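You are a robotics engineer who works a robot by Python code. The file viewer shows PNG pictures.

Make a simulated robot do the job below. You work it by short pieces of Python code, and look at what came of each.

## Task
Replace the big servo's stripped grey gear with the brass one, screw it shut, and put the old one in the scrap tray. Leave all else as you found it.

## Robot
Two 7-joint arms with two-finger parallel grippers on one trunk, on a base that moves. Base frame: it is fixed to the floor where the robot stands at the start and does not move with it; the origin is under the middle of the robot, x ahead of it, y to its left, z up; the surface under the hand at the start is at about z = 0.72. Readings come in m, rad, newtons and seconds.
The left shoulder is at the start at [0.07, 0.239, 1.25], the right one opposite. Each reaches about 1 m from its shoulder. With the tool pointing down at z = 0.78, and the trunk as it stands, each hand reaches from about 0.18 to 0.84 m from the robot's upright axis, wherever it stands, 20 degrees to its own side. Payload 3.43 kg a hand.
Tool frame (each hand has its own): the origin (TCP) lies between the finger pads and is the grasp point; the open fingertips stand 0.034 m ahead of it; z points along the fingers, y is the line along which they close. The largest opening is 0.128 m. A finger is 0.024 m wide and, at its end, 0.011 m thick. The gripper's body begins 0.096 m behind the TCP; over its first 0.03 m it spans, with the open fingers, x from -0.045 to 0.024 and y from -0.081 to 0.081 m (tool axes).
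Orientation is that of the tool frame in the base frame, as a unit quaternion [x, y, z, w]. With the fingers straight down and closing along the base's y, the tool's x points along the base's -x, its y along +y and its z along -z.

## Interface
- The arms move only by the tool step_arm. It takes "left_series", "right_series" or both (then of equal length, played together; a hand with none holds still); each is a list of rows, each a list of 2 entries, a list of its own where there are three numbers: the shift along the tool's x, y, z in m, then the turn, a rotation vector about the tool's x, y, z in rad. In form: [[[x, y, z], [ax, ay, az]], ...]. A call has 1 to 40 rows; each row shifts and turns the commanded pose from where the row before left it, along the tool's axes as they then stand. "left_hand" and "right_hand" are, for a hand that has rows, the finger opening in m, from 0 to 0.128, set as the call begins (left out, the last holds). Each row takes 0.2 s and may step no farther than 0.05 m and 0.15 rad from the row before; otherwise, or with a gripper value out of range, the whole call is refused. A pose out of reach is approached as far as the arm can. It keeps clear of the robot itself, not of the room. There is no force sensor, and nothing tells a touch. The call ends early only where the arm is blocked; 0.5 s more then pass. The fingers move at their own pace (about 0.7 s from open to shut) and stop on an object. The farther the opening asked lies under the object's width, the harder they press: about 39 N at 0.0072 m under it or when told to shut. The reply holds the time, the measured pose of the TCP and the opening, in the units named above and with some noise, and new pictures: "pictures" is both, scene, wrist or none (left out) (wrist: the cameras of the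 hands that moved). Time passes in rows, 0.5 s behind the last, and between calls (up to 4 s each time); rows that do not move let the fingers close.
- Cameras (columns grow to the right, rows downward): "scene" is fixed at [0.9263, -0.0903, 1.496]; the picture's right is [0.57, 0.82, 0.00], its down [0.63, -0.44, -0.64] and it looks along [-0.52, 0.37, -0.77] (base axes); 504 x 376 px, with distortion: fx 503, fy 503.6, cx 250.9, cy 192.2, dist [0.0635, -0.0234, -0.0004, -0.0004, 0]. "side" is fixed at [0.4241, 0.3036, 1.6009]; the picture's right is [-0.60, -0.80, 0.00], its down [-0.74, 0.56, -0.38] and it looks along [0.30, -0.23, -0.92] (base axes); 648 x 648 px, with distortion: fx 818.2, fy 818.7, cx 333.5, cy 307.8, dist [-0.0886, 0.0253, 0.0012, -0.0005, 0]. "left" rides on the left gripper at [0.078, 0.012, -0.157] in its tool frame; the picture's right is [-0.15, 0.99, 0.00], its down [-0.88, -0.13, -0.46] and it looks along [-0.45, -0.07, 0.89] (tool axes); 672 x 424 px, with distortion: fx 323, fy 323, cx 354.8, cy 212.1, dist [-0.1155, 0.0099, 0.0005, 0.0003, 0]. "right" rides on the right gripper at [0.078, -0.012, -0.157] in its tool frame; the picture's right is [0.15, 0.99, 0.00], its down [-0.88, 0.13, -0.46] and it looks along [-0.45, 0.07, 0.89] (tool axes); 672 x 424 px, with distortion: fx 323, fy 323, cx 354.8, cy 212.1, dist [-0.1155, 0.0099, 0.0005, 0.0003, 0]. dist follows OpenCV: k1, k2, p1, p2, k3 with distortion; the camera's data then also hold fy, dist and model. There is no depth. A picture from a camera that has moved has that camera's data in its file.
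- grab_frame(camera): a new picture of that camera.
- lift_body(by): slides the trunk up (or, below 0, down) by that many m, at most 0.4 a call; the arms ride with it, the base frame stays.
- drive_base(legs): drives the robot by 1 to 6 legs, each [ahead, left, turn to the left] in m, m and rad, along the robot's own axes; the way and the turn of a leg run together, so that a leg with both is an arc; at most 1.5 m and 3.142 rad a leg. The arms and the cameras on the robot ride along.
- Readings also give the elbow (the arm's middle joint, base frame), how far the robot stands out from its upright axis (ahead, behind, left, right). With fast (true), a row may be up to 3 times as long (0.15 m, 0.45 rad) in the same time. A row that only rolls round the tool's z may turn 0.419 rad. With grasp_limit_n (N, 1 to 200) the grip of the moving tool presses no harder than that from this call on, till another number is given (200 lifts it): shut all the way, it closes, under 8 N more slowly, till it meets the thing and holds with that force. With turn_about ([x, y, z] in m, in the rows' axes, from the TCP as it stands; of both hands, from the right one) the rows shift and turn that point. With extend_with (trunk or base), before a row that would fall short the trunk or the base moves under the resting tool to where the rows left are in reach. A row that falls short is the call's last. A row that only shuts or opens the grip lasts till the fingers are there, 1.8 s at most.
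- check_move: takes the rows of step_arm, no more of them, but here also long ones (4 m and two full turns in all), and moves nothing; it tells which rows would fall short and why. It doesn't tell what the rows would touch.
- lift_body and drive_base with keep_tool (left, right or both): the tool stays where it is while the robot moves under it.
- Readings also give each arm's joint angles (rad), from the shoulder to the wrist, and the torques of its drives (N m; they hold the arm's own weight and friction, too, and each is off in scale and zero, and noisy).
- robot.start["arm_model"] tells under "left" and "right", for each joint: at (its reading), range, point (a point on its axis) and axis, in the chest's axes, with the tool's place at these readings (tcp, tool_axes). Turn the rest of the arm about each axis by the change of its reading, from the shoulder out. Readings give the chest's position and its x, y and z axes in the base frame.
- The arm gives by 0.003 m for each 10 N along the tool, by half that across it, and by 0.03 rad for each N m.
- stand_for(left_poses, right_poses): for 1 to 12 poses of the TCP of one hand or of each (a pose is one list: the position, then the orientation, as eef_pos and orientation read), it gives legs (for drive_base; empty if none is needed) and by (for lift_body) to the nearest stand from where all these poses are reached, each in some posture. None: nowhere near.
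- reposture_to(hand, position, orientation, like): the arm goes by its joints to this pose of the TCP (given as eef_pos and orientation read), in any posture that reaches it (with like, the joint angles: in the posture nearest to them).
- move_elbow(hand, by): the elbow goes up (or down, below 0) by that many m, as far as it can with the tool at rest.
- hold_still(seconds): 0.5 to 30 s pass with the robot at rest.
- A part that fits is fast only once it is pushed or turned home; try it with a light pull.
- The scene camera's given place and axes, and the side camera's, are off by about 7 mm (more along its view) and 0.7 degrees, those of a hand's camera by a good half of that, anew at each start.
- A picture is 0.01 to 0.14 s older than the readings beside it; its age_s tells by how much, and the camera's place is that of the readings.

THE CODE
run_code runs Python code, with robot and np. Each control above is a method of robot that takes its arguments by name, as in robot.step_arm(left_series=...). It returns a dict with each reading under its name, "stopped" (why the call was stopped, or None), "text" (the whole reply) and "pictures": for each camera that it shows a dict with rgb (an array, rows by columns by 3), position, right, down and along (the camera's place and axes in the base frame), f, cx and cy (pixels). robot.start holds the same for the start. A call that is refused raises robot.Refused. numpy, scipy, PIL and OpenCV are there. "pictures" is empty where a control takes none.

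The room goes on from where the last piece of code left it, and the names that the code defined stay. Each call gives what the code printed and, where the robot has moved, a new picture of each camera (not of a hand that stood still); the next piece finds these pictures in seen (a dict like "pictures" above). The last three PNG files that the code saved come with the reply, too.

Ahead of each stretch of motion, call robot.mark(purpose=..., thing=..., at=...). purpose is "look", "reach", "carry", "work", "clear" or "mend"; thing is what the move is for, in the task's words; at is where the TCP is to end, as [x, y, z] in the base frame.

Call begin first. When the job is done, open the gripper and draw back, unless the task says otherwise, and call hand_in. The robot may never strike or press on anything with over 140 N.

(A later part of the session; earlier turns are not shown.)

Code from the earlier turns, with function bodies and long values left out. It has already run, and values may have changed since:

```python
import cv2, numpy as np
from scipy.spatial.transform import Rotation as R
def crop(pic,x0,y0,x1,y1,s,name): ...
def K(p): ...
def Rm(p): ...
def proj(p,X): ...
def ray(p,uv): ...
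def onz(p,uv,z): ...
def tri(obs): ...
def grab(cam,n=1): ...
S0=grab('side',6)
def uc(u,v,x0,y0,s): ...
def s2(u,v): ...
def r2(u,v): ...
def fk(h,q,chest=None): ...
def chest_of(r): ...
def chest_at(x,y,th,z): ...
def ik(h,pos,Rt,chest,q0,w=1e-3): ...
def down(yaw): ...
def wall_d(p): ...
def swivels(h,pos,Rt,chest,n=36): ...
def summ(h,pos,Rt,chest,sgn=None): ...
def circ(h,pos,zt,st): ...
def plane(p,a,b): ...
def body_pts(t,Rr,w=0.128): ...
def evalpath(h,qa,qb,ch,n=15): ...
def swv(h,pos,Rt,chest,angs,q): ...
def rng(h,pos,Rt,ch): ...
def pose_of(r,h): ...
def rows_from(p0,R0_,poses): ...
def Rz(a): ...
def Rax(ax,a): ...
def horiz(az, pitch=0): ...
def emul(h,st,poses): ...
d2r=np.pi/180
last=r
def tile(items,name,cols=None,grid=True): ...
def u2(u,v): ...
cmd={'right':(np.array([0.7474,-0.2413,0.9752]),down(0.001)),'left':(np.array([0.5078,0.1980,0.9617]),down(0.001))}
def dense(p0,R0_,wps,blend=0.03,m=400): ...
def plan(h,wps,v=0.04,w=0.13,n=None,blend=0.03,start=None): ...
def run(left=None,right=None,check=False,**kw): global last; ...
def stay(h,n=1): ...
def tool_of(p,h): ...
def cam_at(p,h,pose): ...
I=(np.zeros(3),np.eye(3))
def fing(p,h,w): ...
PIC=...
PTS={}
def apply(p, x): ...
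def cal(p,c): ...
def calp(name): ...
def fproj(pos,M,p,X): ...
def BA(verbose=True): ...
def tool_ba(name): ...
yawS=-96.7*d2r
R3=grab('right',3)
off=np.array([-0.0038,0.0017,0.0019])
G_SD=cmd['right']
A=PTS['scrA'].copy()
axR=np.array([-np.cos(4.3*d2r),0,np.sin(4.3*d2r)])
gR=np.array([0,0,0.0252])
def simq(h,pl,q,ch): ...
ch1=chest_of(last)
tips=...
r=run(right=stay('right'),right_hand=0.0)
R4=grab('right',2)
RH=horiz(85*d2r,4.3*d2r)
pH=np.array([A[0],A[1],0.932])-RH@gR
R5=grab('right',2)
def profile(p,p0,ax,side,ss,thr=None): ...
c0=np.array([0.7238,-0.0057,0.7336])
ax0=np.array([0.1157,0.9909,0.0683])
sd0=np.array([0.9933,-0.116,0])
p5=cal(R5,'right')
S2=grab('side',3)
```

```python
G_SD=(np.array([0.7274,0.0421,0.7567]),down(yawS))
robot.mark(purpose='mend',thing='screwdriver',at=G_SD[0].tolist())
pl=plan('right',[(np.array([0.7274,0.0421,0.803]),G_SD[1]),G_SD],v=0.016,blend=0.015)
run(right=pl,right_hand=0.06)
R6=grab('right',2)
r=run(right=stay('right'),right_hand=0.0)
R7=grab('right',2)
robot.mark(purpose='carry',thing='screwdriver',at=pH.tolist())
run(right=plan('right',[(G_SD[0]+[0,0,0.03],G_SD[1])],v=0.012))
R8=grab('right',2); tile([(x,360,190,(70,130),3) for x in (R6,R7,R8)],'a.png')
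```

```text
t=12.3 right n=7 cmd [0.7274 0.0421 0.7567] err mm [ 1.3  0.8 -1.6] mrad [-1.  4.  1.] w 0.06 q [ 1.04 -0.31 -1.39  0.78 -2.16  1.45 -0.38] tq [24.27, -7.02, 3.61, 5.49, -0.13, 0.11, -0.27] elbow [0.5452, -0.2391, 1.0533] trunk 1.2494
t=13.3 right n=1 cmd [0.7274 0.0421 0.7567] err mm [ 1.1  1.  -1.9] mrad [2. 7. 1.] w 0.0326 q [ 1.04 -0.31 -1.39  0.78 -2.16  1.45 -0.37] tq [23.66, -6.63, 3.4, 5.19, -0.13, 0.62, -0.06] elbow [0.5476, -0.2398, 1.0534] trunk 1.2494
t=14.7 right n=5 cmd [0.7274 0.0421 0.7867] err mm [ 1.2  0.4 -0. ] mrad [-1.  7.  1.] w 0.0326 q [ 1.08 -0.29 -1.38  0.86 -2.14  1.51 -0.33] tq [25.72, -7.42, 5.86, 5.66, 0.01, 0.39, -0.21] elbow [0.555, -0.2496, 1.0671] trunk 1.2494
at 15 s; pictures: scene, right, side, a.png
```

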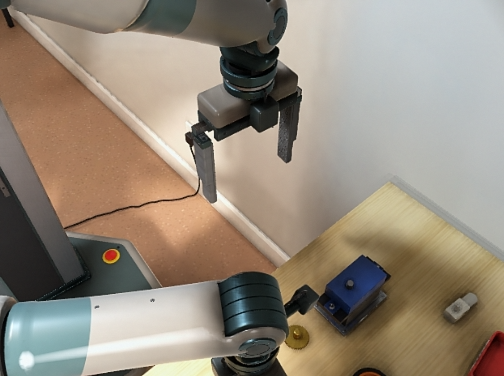

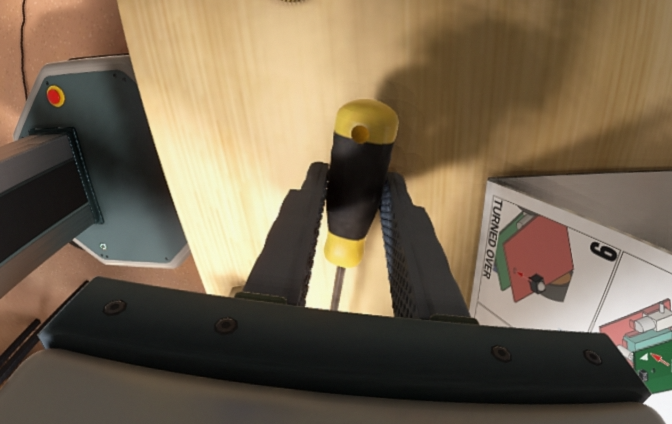

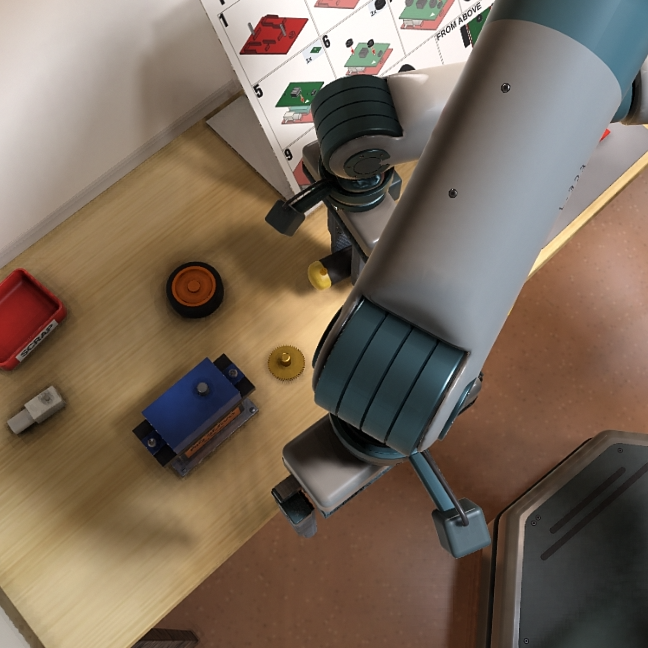

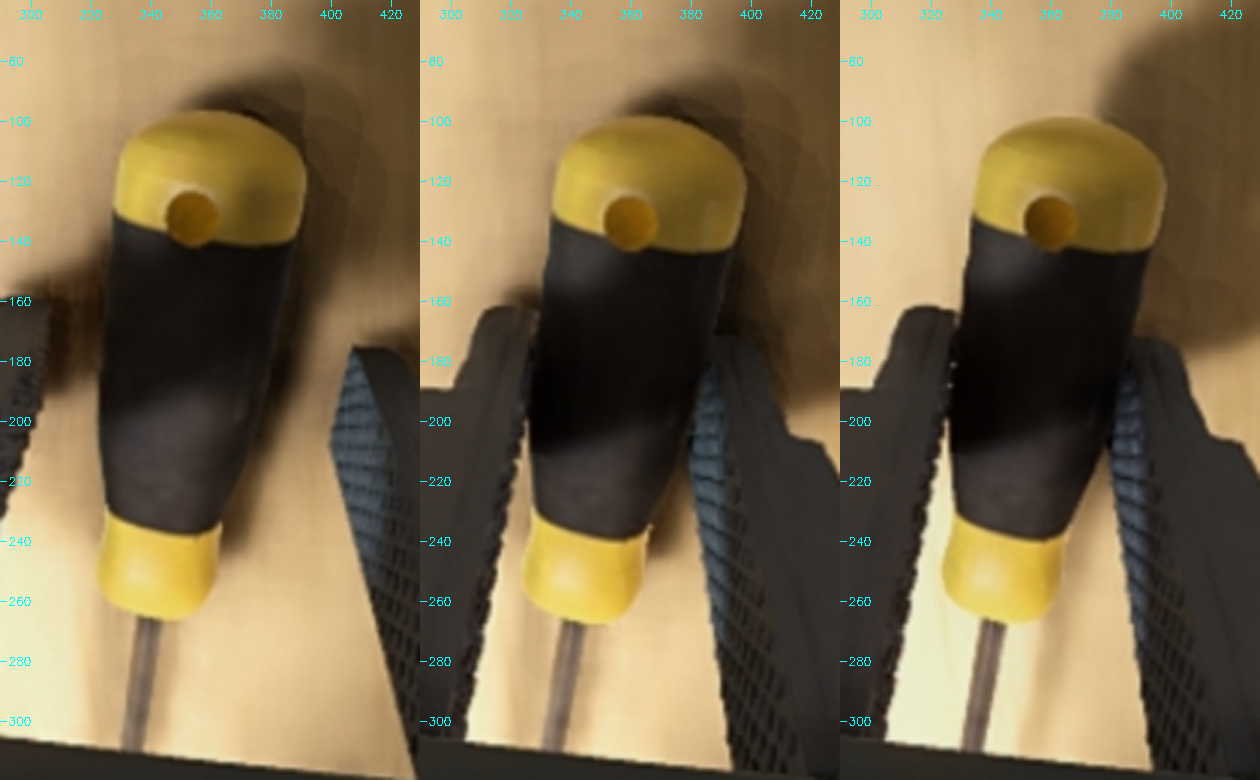

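```python
gR=np.array([0,0,0.019])
RH=horiz(85*d2r,4.3*d2r); pH=np.array([A[0],A[1],0.966])-RH@gR
cmd['left']=(np.array([0.5060,0.1990,0.9617]),down(0.002))
yawH=-5*d2r
plR=plan('right',[(G_SD[0]+[0,0,0.10],G_SD[1]),(pH,RH)],blend=0.05,n=17)
plL=plan('left',[([0.56,0.215,1.06],down(0)),([A[0],A[1],1.075],down(yawH))],blend=0.05,n=17)
print(np.round([p+Rr@(gR+0.148*axR) for p,Rr in plR],3))
print(np.abs(np.array(rows_from(*cmd['right'],plR))).max(0))
t=run(left=plL,right=plR,check=True); print(t)
if 'every row' in t:
    robot.mark(purpose='carry',thing='screwdriver',at=pH.tolist())
    run(left=plL,right=plR,left_hand=0.052)
    R9=grab('right',4);L9=grab('left',4);S9=grab('side',4);C9=grab('scene',4)
    crop(R9,0,0,672,424,2,'a.png')
```

```text
[[ 0.71  -0.104  0.77 ]
 [ 0.71  -0.104  0.797]
 [ 0.709 -0.093  0.817]
 [ 0.707 -0.075  0.813]
 [ 0.706 -0.056  0.807]
 [ 0.704 -0.035  0.801]
 [ 0.703 -0.013  0.796]
 [ 0.702  0.011  0.792]
 [ 0.701  0.035  0.79 ]
 [ 0.7    0.061  0.789]
 [ 0.699  0.088  0.79 ]
 [ 0.699  0.116  0.792]
 [ 0.698  0.144  0.796]
 [ 0.697  0.172  0.802]
 [ 0.696  0.201  0.81 ]
 [ 0.696  0.219  0.816]
 [ 0.696  0.226  0.818]]
[[0.0143 0.0038 0.0315]
 [0.0016 0.1098 0.0018]]
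every row is in reach
t=19.5 left n=17 cmd [0.6958 0.2264 1.075 ] err mm [ 1.6 -0.4  0.4] mrad [-2.  0.  3.] w 0.0518 q [ 2.24 -0.29  2.34  1.84 -2.15 -0.97 -1.2 ] tq [24.23, -0.12, -7.03, -4.94, 0.1, -0.17, 0.12] elbow [0.5416, -0.0189, 1.4885] trunk 1.2492
t=19.5 right n=17 cmd [0.6941 0.2075 0.9674] err mm [ 2.   0.6 -0.6] mrad [-2.  2.  2.] w 0.0326 q [ 0.66 -0.18 -0.92  1.28 -1.67  0.6  -1.  ] tq [21.18, -10.37, 3.8, 8.78, 0.63, -0.48, -0.26] elbow [0.4708, -0.2998, 0.9339] trunk 1.2492
at 19 s; pictures: scene, right, left, side, a.png
```

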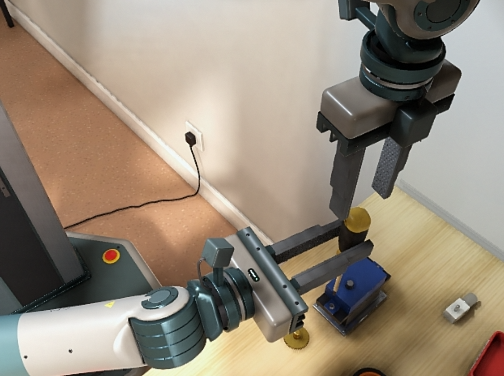

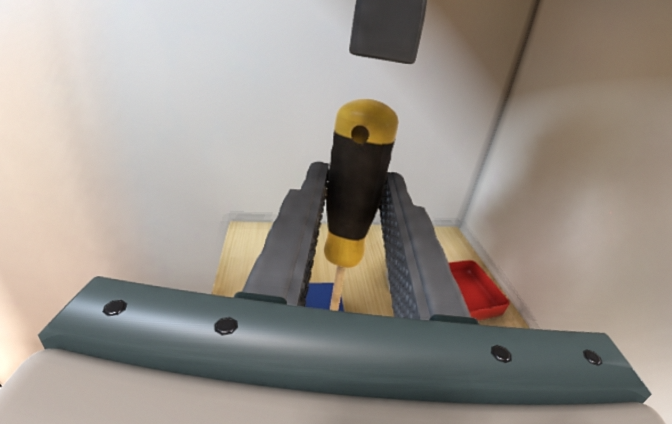

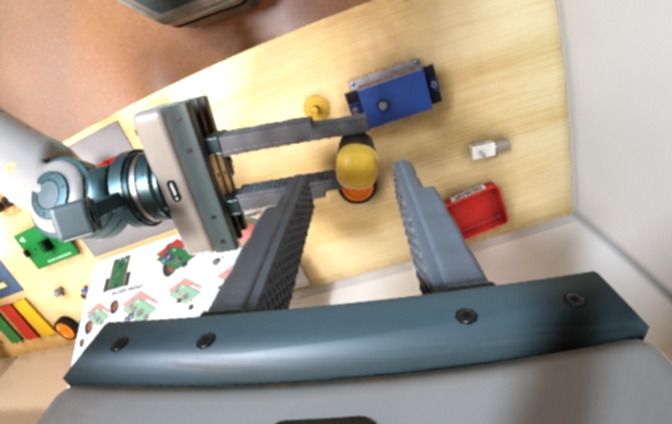

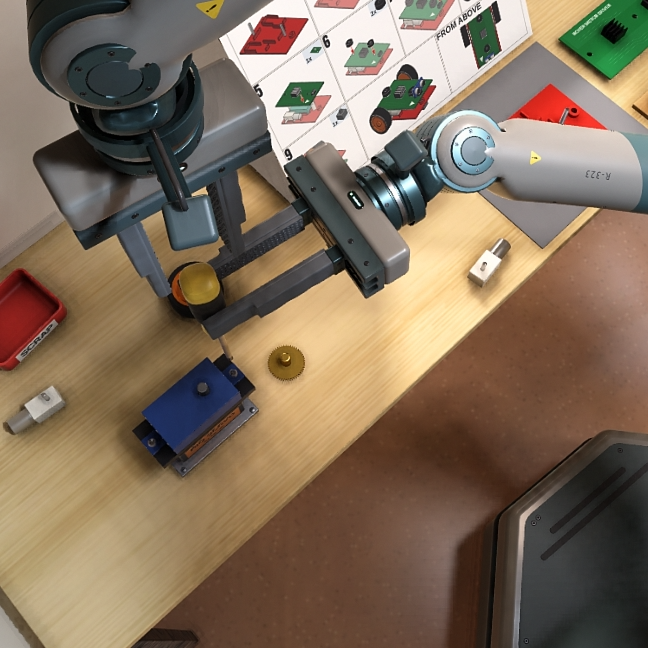

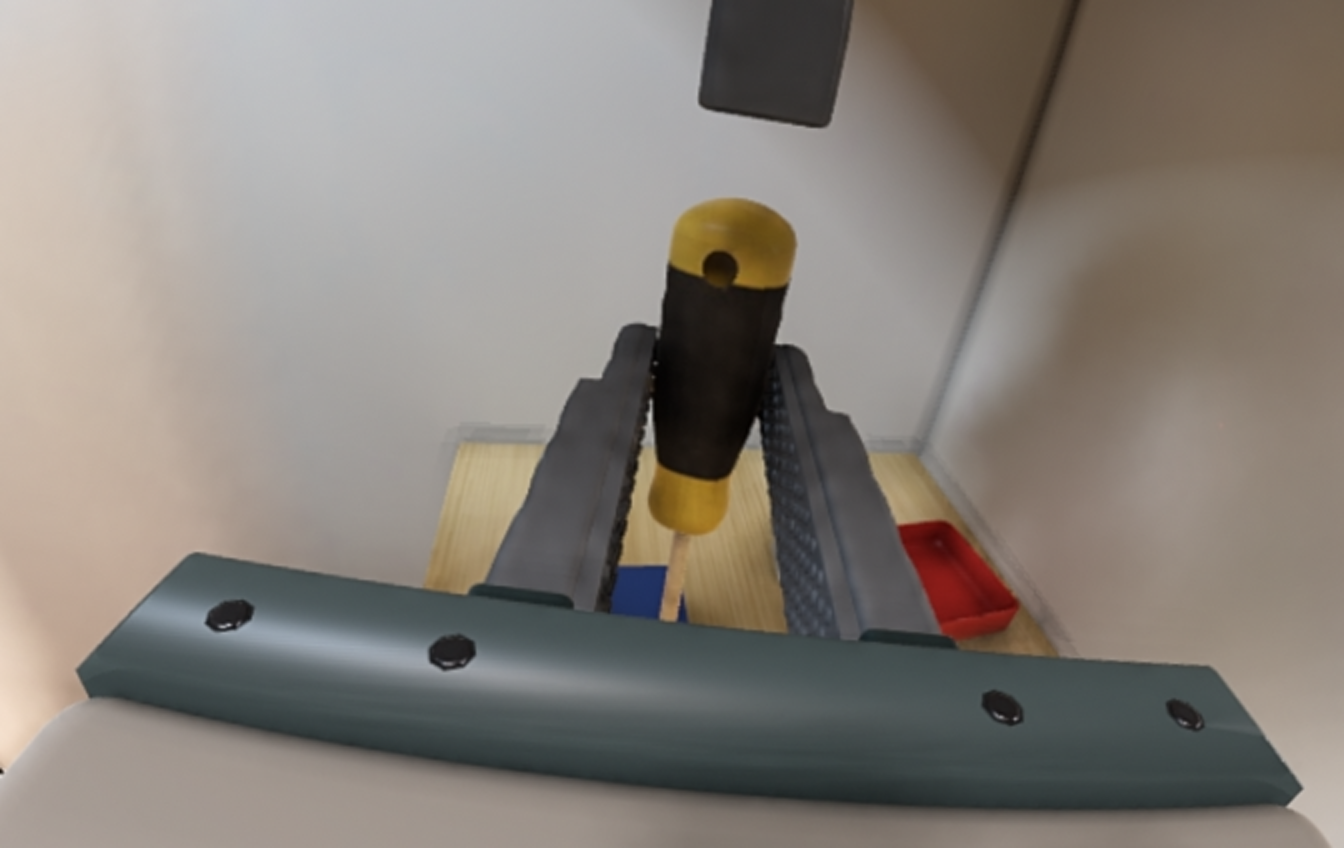

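```python
PIC.update({'R9':(R9,'right'),'L9':(L9,'left')})
def fingw(p,pose,w,hw=0.0115):
    t,Rr=pose; out=[]
    for s in (1,-1):
        y=s*(w/2+0.0007); y2=s*(w/2+0.0117)
        out.append(proj(p,t+np.array([[hw,y,-0.01],[hw,y,0.034],[-hw,y,0.034],[-hw,y,-0.01]])@Rr.T))
        out.append(proj(p,t+np.array([[hw,y,0.034],[hw,y2,0.034],[-hw,y2,0.034],[-hw,y,0.034]])@Rr.T))
    return out
def mean_pose(lst):
    return np.mean([x[0] for x in lst],0),R.from_matrix([x[1] for x in lst]).mean().as_matrix()
TR=mean_pose([tool_of(R9,'right'),pose_of(last,'right')]); TL=mean_pose([tool_of(L9,'left'),pose_of(last,'left')])
print(tool_of(R9,'right')[0],tool_of(L9,'left')[0],TR[0],TL[0])
pR=cal(cam_at(R9,'right',TR),'right'); pL=cal(cam_at(L9,'left',TL),'left'); pS=cal(S9,'side'); pC=cal(C9,'scene')
def sdl(p): return [proj(p,[TR[0]+TR[1]@(gR+s*axR) for s in (-0.052,0.148)])]
tile([(R9,370,165,(70,165),3,fingw(pR,TL,0.052)+sdl(pR)),(L9,355,150,(70,70),6,fingw(pL,TR,0.0326)+sdl(pL))],'a.png')
tile([(S9,205,315,(65,75),6,fingw(pS,TL,0.052)+fingw(pS,TR,0.0326)+sdl(pS)),(C9,355,245,(50,75),6,fingw(pC,TL,0.052)+fingw(pC,TR,0.0326)+sdl(pC))],'b.png')
tile([(S9,225,355,(25,30),12),(C9,338,280,(25,30),12)],'c.png')
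```

```text
[0.6967 0.2061 0.9656] [0.6967 0.2262 1.0758] [0.6964 0.2071 0.9662] [0.697  0.2261 1.0756]
at 19 s; pictures: a.png, b.png, c.png
```

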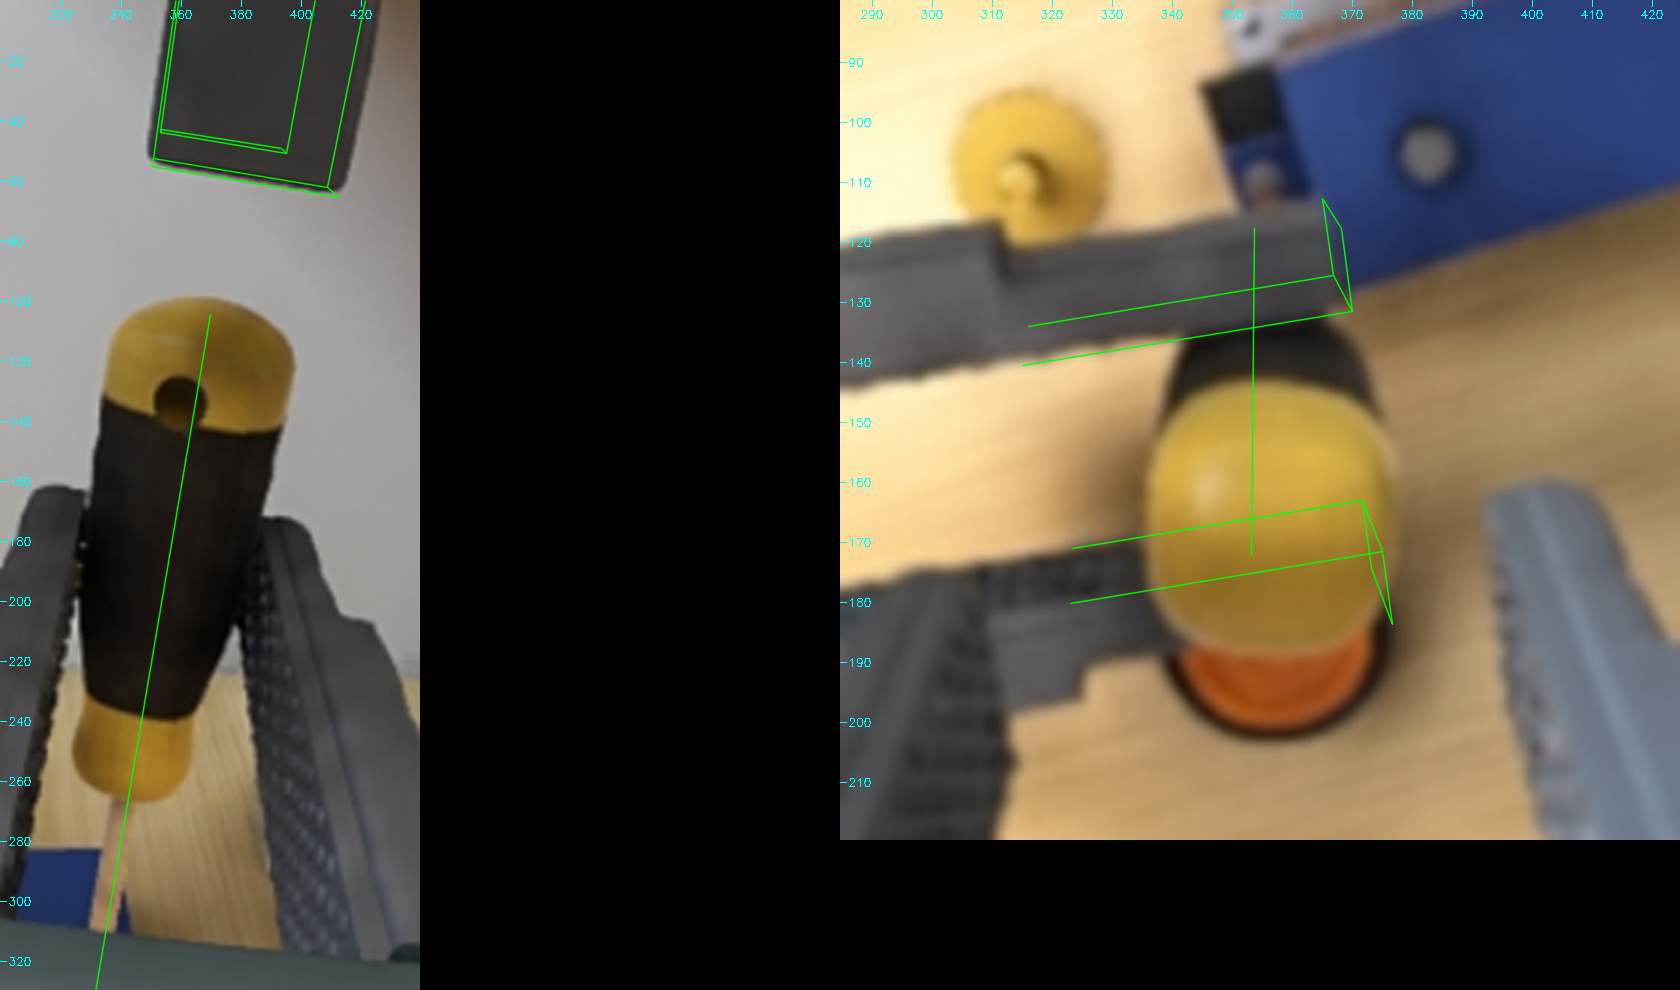

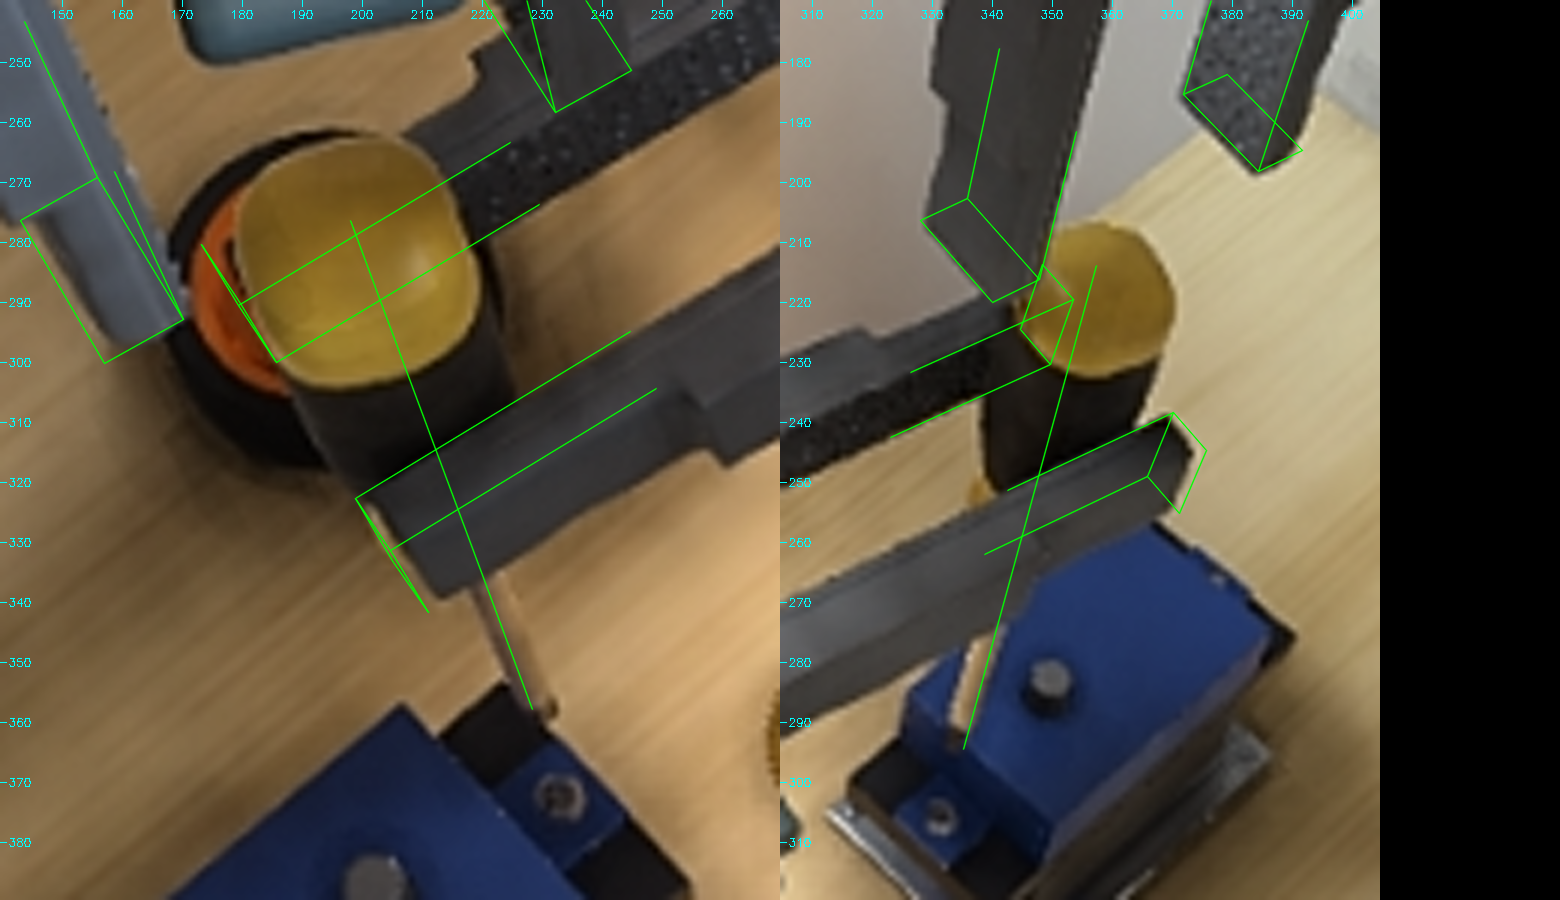

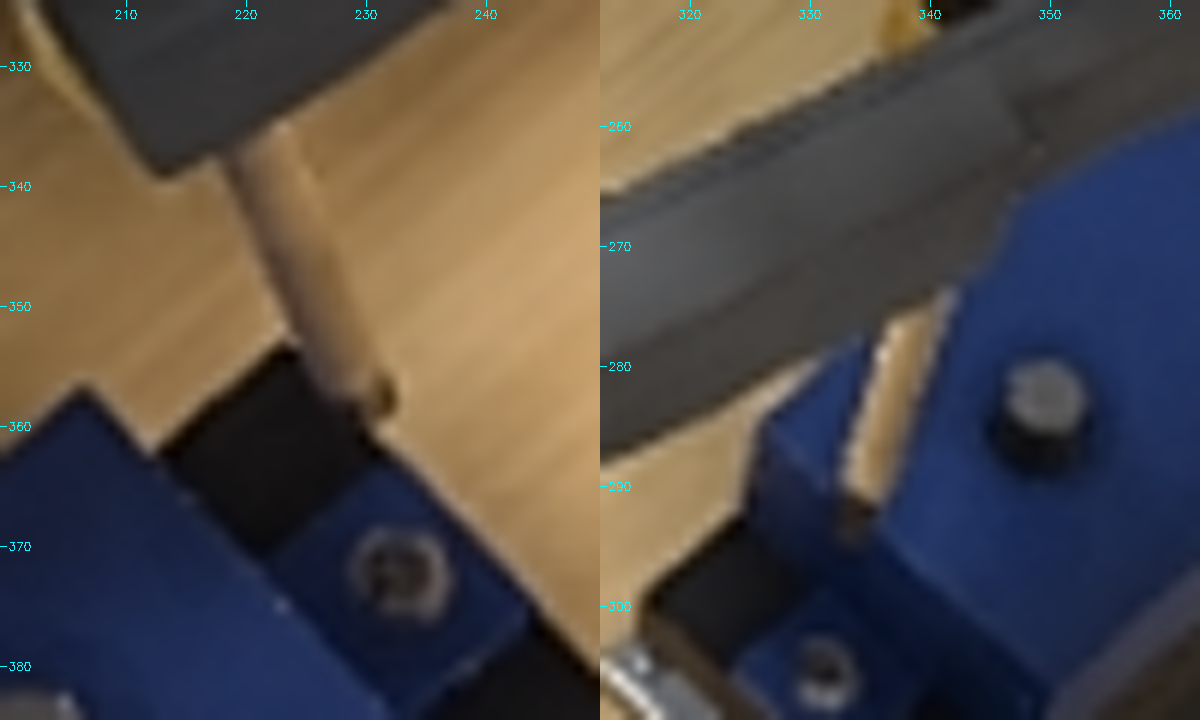

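```python
def edges_along(p,pts,side,half,lo=0.3,fn=None):
    """for 3D centre points, find the two strongest colour edges to either side; returns offsets (m)"""
    im=cv2.GaussianBlur(p['rgb'].astype(np.float32),(0,0),0.4); out=[]
    for c in pts:
        tt=np.linspace(-half,half,401); uv=proj(p,c+np.outer(tt,side)).astype(np.float32)
        v=cv2.remap(im,uv[:,0][None],uv[:,1][None],cv2.INTER_CUBIC)[0]; v=cv2.GaussianBlur(v[None],(0,0),4)[0]
        g=np.linalg.norm(np.gradient(v,axis=0),axis=1); k=int(200*(1-lo))
        i0=np.argmax(g[5:k])+5; i1=np.argmax(g[400-k:396])+400-k
        out.append((tt[i0],tt[i1]))
    o=np.array(out)*1000; return np.c_[o,o[:,1]-o[:,0],o.mean(1)]
cR=cal(cam_at(R9,'right',I),'right')
for nm,ss,hf in (('handle',[-0.042,-0.036,-0.03,-0.024,0.02,0.036,0.042],0.019),('shaft',[0.06,0.07,0.08,0.09],0.005)):
    print(nm); print(np.round(edges_along(cR,[gR+s*axR for s in ss],np.array([0,1.,0]),hf),2))
fl=[TL[0]+TL[1]@np.array([0,-0.0355,z]) for z in (0.03,0.025,0.02)]
print('L finger in R cam, along R y'); print(np.round(edges_along(pR,fl,TR[1][:,1],0.018),2)); print([np.round(TR[1].T@(x-TR[0])*1000,1) for x in fl])
print('tip',tri([(pS,(229.6,358.6)),(pC,(333.5,294.6))]),'pred',TR[0]+TR[1]@(gR+0.148*axR))
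print('cap',tri([(pS,(199.2,283.6)),(pC,(357.5,220)),(pL,(356.5,166)),(pR,(366,121))]),'pred',TR[0]+TR[1]@(gR-0.042*axR))
print(TR[1],TL[1])
```

```text
handle
[[-15.86  15.77  31.64  -0.05]
 [ -7.22  16.24  23.46   4.51]
 [-15.96  15.58  31.54  -0.19]
 [-16.43  15.77  32.2   -0.33]
 [-13.77  12.35  26.12  -0.71]
 [-18.14  11.21  29.35  -3.47]
 [-13.68  11.97  25.65  -0.86]]
shaft
[[-3.53  1.9   5.43 -0.81]
 [-3.75  2.28  6.02 -0.74]
 [-4.1   1.75  5.85 -1.18]
 [-4.3   2.2   6.5  -1.05]]
L finger in R cam, along R y
[[-12.24  12.24  24.48  -0.  ]
 [-12.33  12.24  24.57  -0.05]
 [-12.33  12.33  24.66  -0.  ]]
[array([ 77.9,  -1. , -22.8]), array([ 82.9,  -1. , -23.2]), array([ 87.9,  -1. , -23.6])]
tip (array([0.6965, 0.2243, 0.8151]), [0.0004175557878305726, 0.0004175557878306299]) pred [0.6978 0.2254 0.8167]
cap (array([0.6983, 0.2281, 1.0058]), [0.0011312751081313335, 0.0018768534773282886, 0.0007775761996928417, 0.0015754987620206456]) pred [0.6981 0.2261 1.0067]
[[ 0.0083  0.9963  0.0859]
 [ 0.0785 -0.0862  0.9932]
 [ 0.9969 -0.0015 -0.0789]] [[-0.9964  0.0847  0.0014]
 [ 0.0847  0.9964 -0.0026]
 [-0.0016 -0.0025 -1.    ]]
at 19 s; pictures: none, as the robot has not moved
```

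```python
cmd['left']=(cmd['left'][0]+[0.0011,-0.0003,0.0005],cmd['left'][1])
cmd['right']=(cmd['right'][0]+[0.0014,0.0002,-0.0007],cmd['right'][1])
H_R=cmd['right']
def align(Rt,z):
    z=np.array(z,float)/np.linalg.norm(z); v=np.cross(Rt[:,2],z); return R.from_rotvec(v/np.linalg.norm(v)*np.arcsin(np.linalg.norm(v))).as_matrix()@Rt
H_L=(np.array([0.6979,0.2275,0.981]),align(down(yawH),[-0.008,-0.016,-1]))
robot.mark(purpose='reach',thing='screwdriver',at=H_L[0].tolist())
run(left=plan('left',[(H_L[0]-H_L[1][:,2]*0.05,H_L[1]),H_L],v=0.02,blend=0.01))
R10=grab('right',3); L10=grab('left',3)
tile([(R10,360,190,(70,130),4),(L10,355,190,(70,130),4)],'a.png')
```

```text
t=21.3 left n=7 cmd [0.6979 0.2275 0.981 ] err mm [-1.  -0.6 -0.5] mrad [2. 3. 1.] w 0.0518 q [ 2.1  -0.22  2.43  1.84 -2.03 -0.82 -1.28] tq [24.7, 0.09, -5.91, -3.74, 0.18, 0.0, -0.07] elbow [0.5762, 0.0068, 1.4445] trunk 1.2494
at 21 s; pictures: scene, left, side, a.png
```

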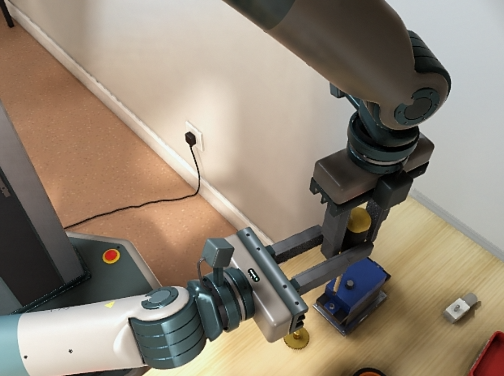

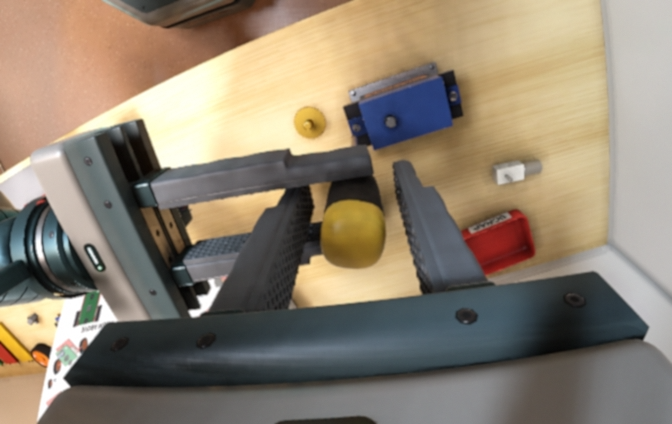

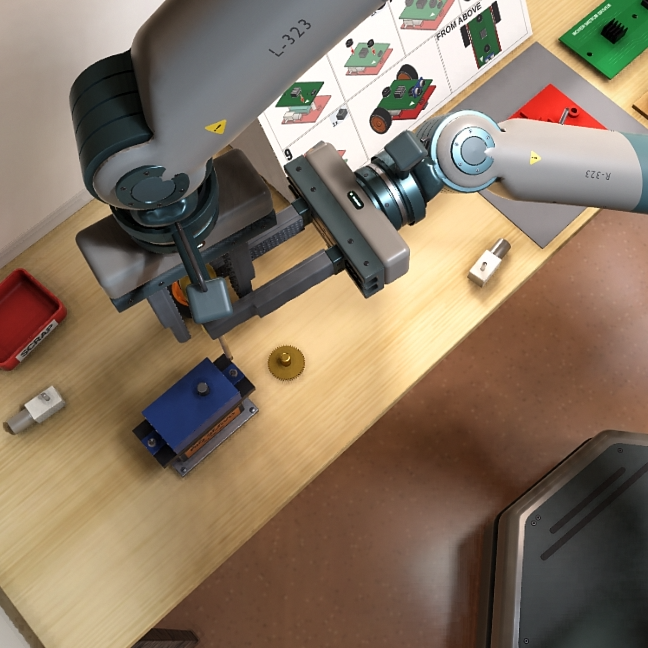

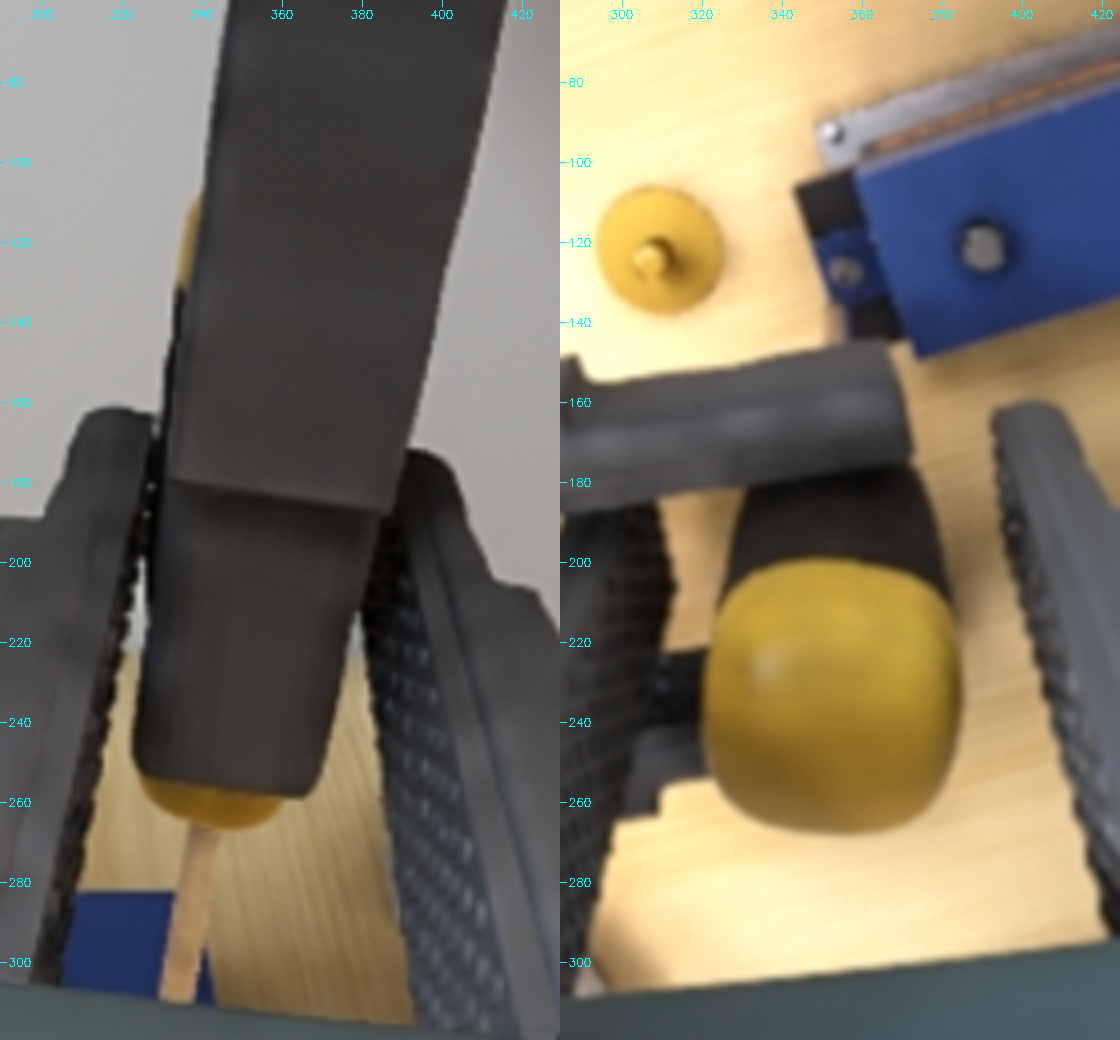

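```python
TLr=(TR[1].T@(H_L[0]-TR[0]),TR[1].T@H_L[1])
fl=[TLr[0]+TLr[1]@np.array([0,-0.0355 if z>0.0 else -0.040,z]) for z in (0.028,0.022,-0.03,-0.04,-0.05,-0.065)]
print(np.round(np.c_[edges_along(cal(cam_at(R10,'right',I),'right'),fl,np.array([0,1.,0]),0.016),np.array(fl)*1000],2))
cL=cal(cam_at(L10,'left',I),'left')
print(np.round(edges_along(cL,[np.array([0,0,z]) for z in (-0.022,-0.026,0.0,0.01)],np.array([0,1.,0]),0.02),2))
```

```text
[[-13.52  10.96  24.48  -1.28 -13.77  -0.45 -14.47]
 [-13.52  10.96  24.48  -1.28  -7.79  -0.42 -14.84]
 [-14.88  11.6   26.48  -1.64  43.83  -0.16 -22.58]
 [-13.6   11.44  25.04  -1.08  53.81  -0.11 -23.2 ]
 [-13.6   11.6   25.2   -1.    63.79  -0.06 -23.82]
 [-13.44  11.52  24.96  -0.96  78.76   0.02 -24.76]]
[[-14.8   16.1   30.9    0.65]
 [-14.6   15.9   30.5    0.65]
 [-15.6   13.1   28.7   -1.25]
 [-15.    16.    31.     0.5 ]]
at 21 s; pictures: none, as the robot has not moved
```

```python
H_L=(H_L[0]+TR[1][:,1]*0.0012+H_L[1][:,1]*0.0006,H_L[1])
run(left=[H_L],left_hand=0.038)
r=run(left=stay('left'),left_hand=0.0)
R11=grab('right',3); L11=grab('left',3)
assert 0.028<r['left_width']<0.036
RO=horiz(85*d2r,4.3*d2r)
O_R=(np.array([A[0],A[1],0.835])-RO[:,2]*np.array([1,1,0])*0.075,RO)
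pl=plan('right',[(H_R[0]-H_R[1][:,2]*0.075,H_R[1]),O_R],v=0.035,blend=0.02)
print(run(right=pl,check=True),O_R[0])
robot.mark(purpose='clear',thing='screwdriver',at=O_R[0].tolist())
run(right=stay('right'),right_hand=0.075)
run(right=pl)
R12=grab('right',4); L12=grab('left',4); S12=grab('side',4); C12=grab('scene',4)
crop(R12,0,0,672,424,2,'a.png')
```

```text
t=22.0 left n=1 cmd [0.6991 0.228  0.981 ] err mm [-0.7 -0.1  1. ] mrad [1. 5. 1.] w 0.0379 q [ 2.1  -0.22  2.43  1.84 -2.04 -0.83 -1.28] tq [25.45, -0.03, -6.16, -3.55, 0.31, -0.13, -0.06] elbow [0.5757, 0.0027, 1.4415] trunk 1.2494
t=22.6 left n=1 cmd [0.6991 0.228  0.981 ] err mm [-0.5  0.2 -1.1] mrad [-1.  7.  1.] w 0.0292 q [ 2.1  -0.22  2.43  1.83 -2.04 -0.83 -1.28] tq [25.41, -0.36, -5.39, -4.22, 0.3, -0.05, 0.01] elbow [0.5733, 0.0054, 1.4403] trunk 1.2494
every row is in reach [0.6893 0.1519 0.835 ]
t=23.4 right n=1 cmd [0.6955 0.2077 0.9667] err mm [ 0.9 -0.1  0.3] mrad [-2.  4.  4.] w 0.0746 q [ 0.67 -0.18 -0.92  1.27 -1.67  0.61 -1.  ] tq [20.17, -10.99, 3.34, 9.99, 0.45, -0.61, -0.36] elbow [0.4718, -0.2934, 0.9335] trunk 1.2494
t=25.5 right n=8 cmd [0.6893 0.1519 0.835 ] err mm [ 1.  -1.3 -0.6] mrad [-1.  3.  5.] w 0.0746 q [ 0.5  -0.15 -0.8   1.1  -1.41  0.71 -1.51] tq [17.8, -9.95, 0.59, 9.65, 0.62, -0.02, -0.21] elbow [0.4221, -0.3103, 0.8929] trunk 1.2499
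at 26 s; pictures: scene, right, left, side, a.png
```

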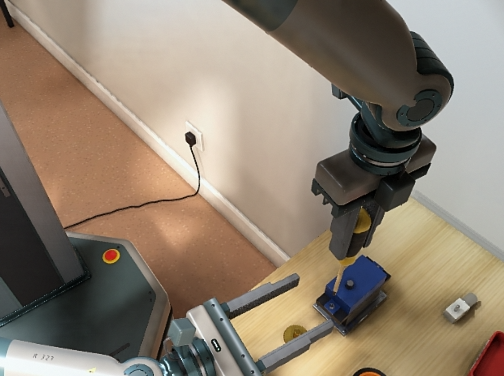

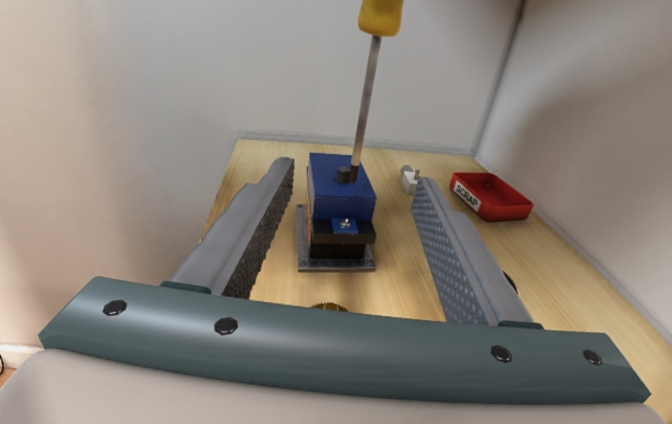

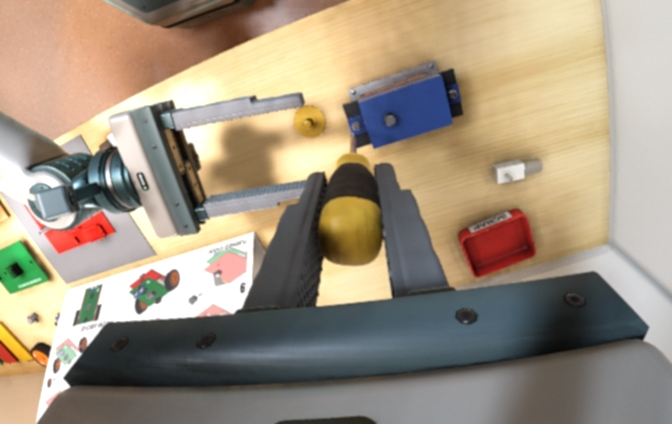

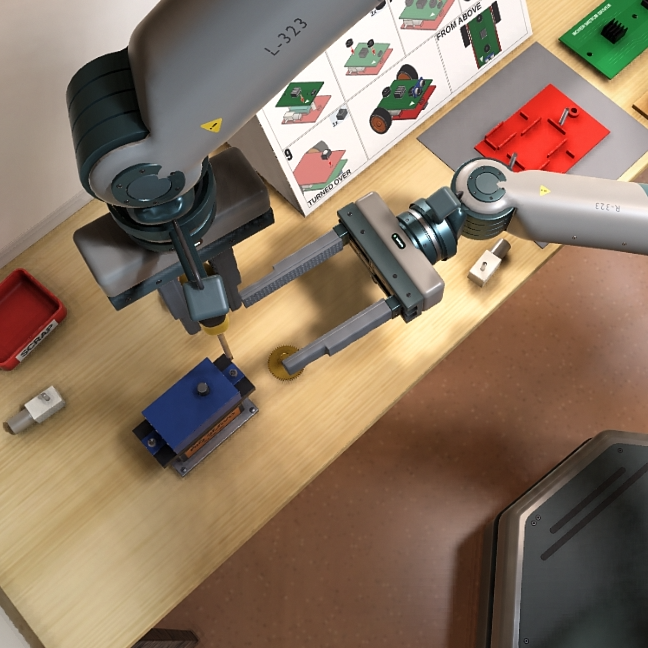

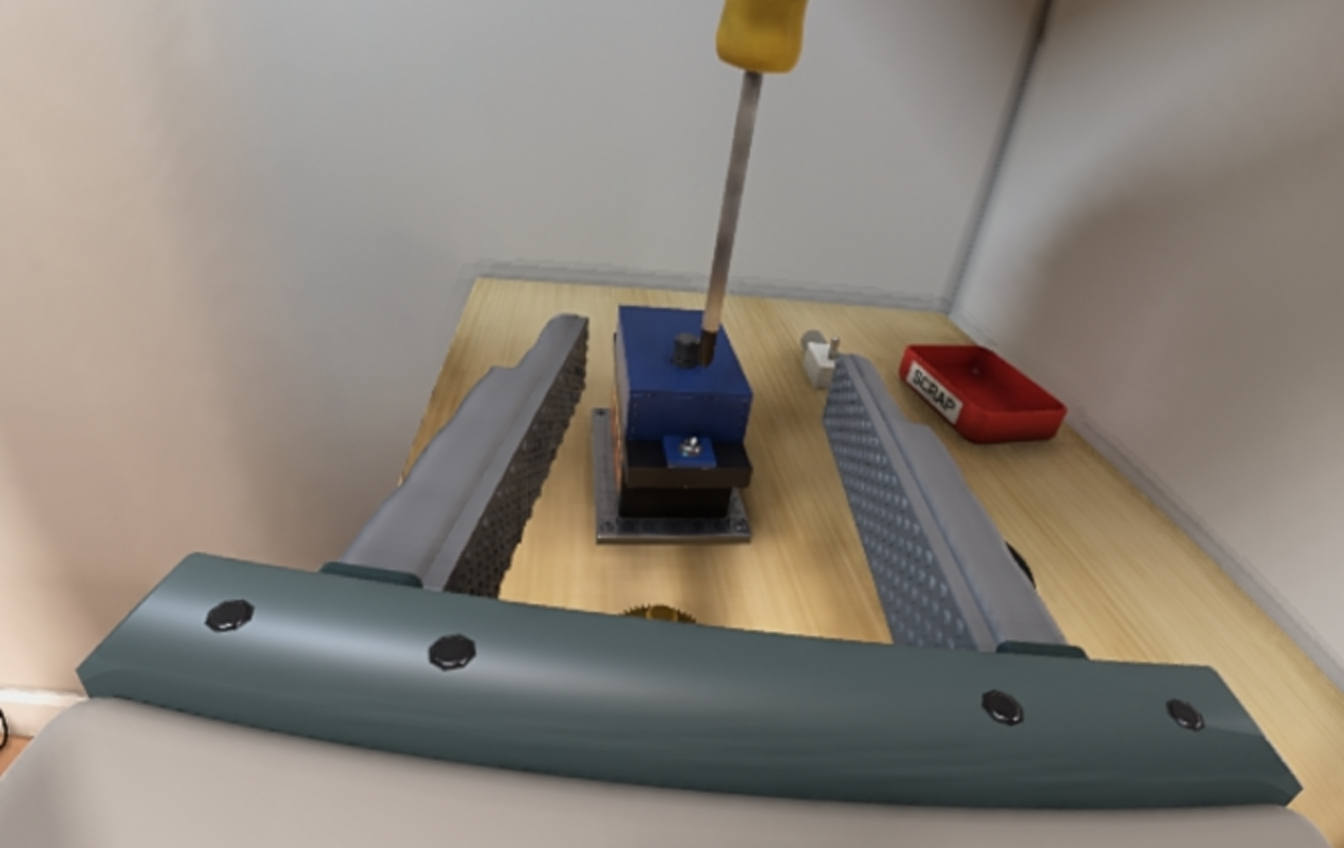

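```python
PIC.pop('R9');PIC.pop('L9')
PIC.update({'R12':(R12,'right'),'L12':(L12,'left')})
names=['lid1','lid2','lid3','lid4','scrA','scrB','shaft','plate1','brasstop']
def mk(p): return [proj(p,PTS[n])[0] for n in names]
tile([(R12,338,212,(48,66),9,mk(cal(R12,'right')))],'a.png')
tile([(L12,380,110,(92,55),8,mk(cal(L12,'left')))],'b.png')
S0h=S0
tile([(S0,197,415,(68,66),9,mk(cal(S0,'side')))],'c.png')
```

```text
at 26 s; pictures: a.png, b.png, c.png
```

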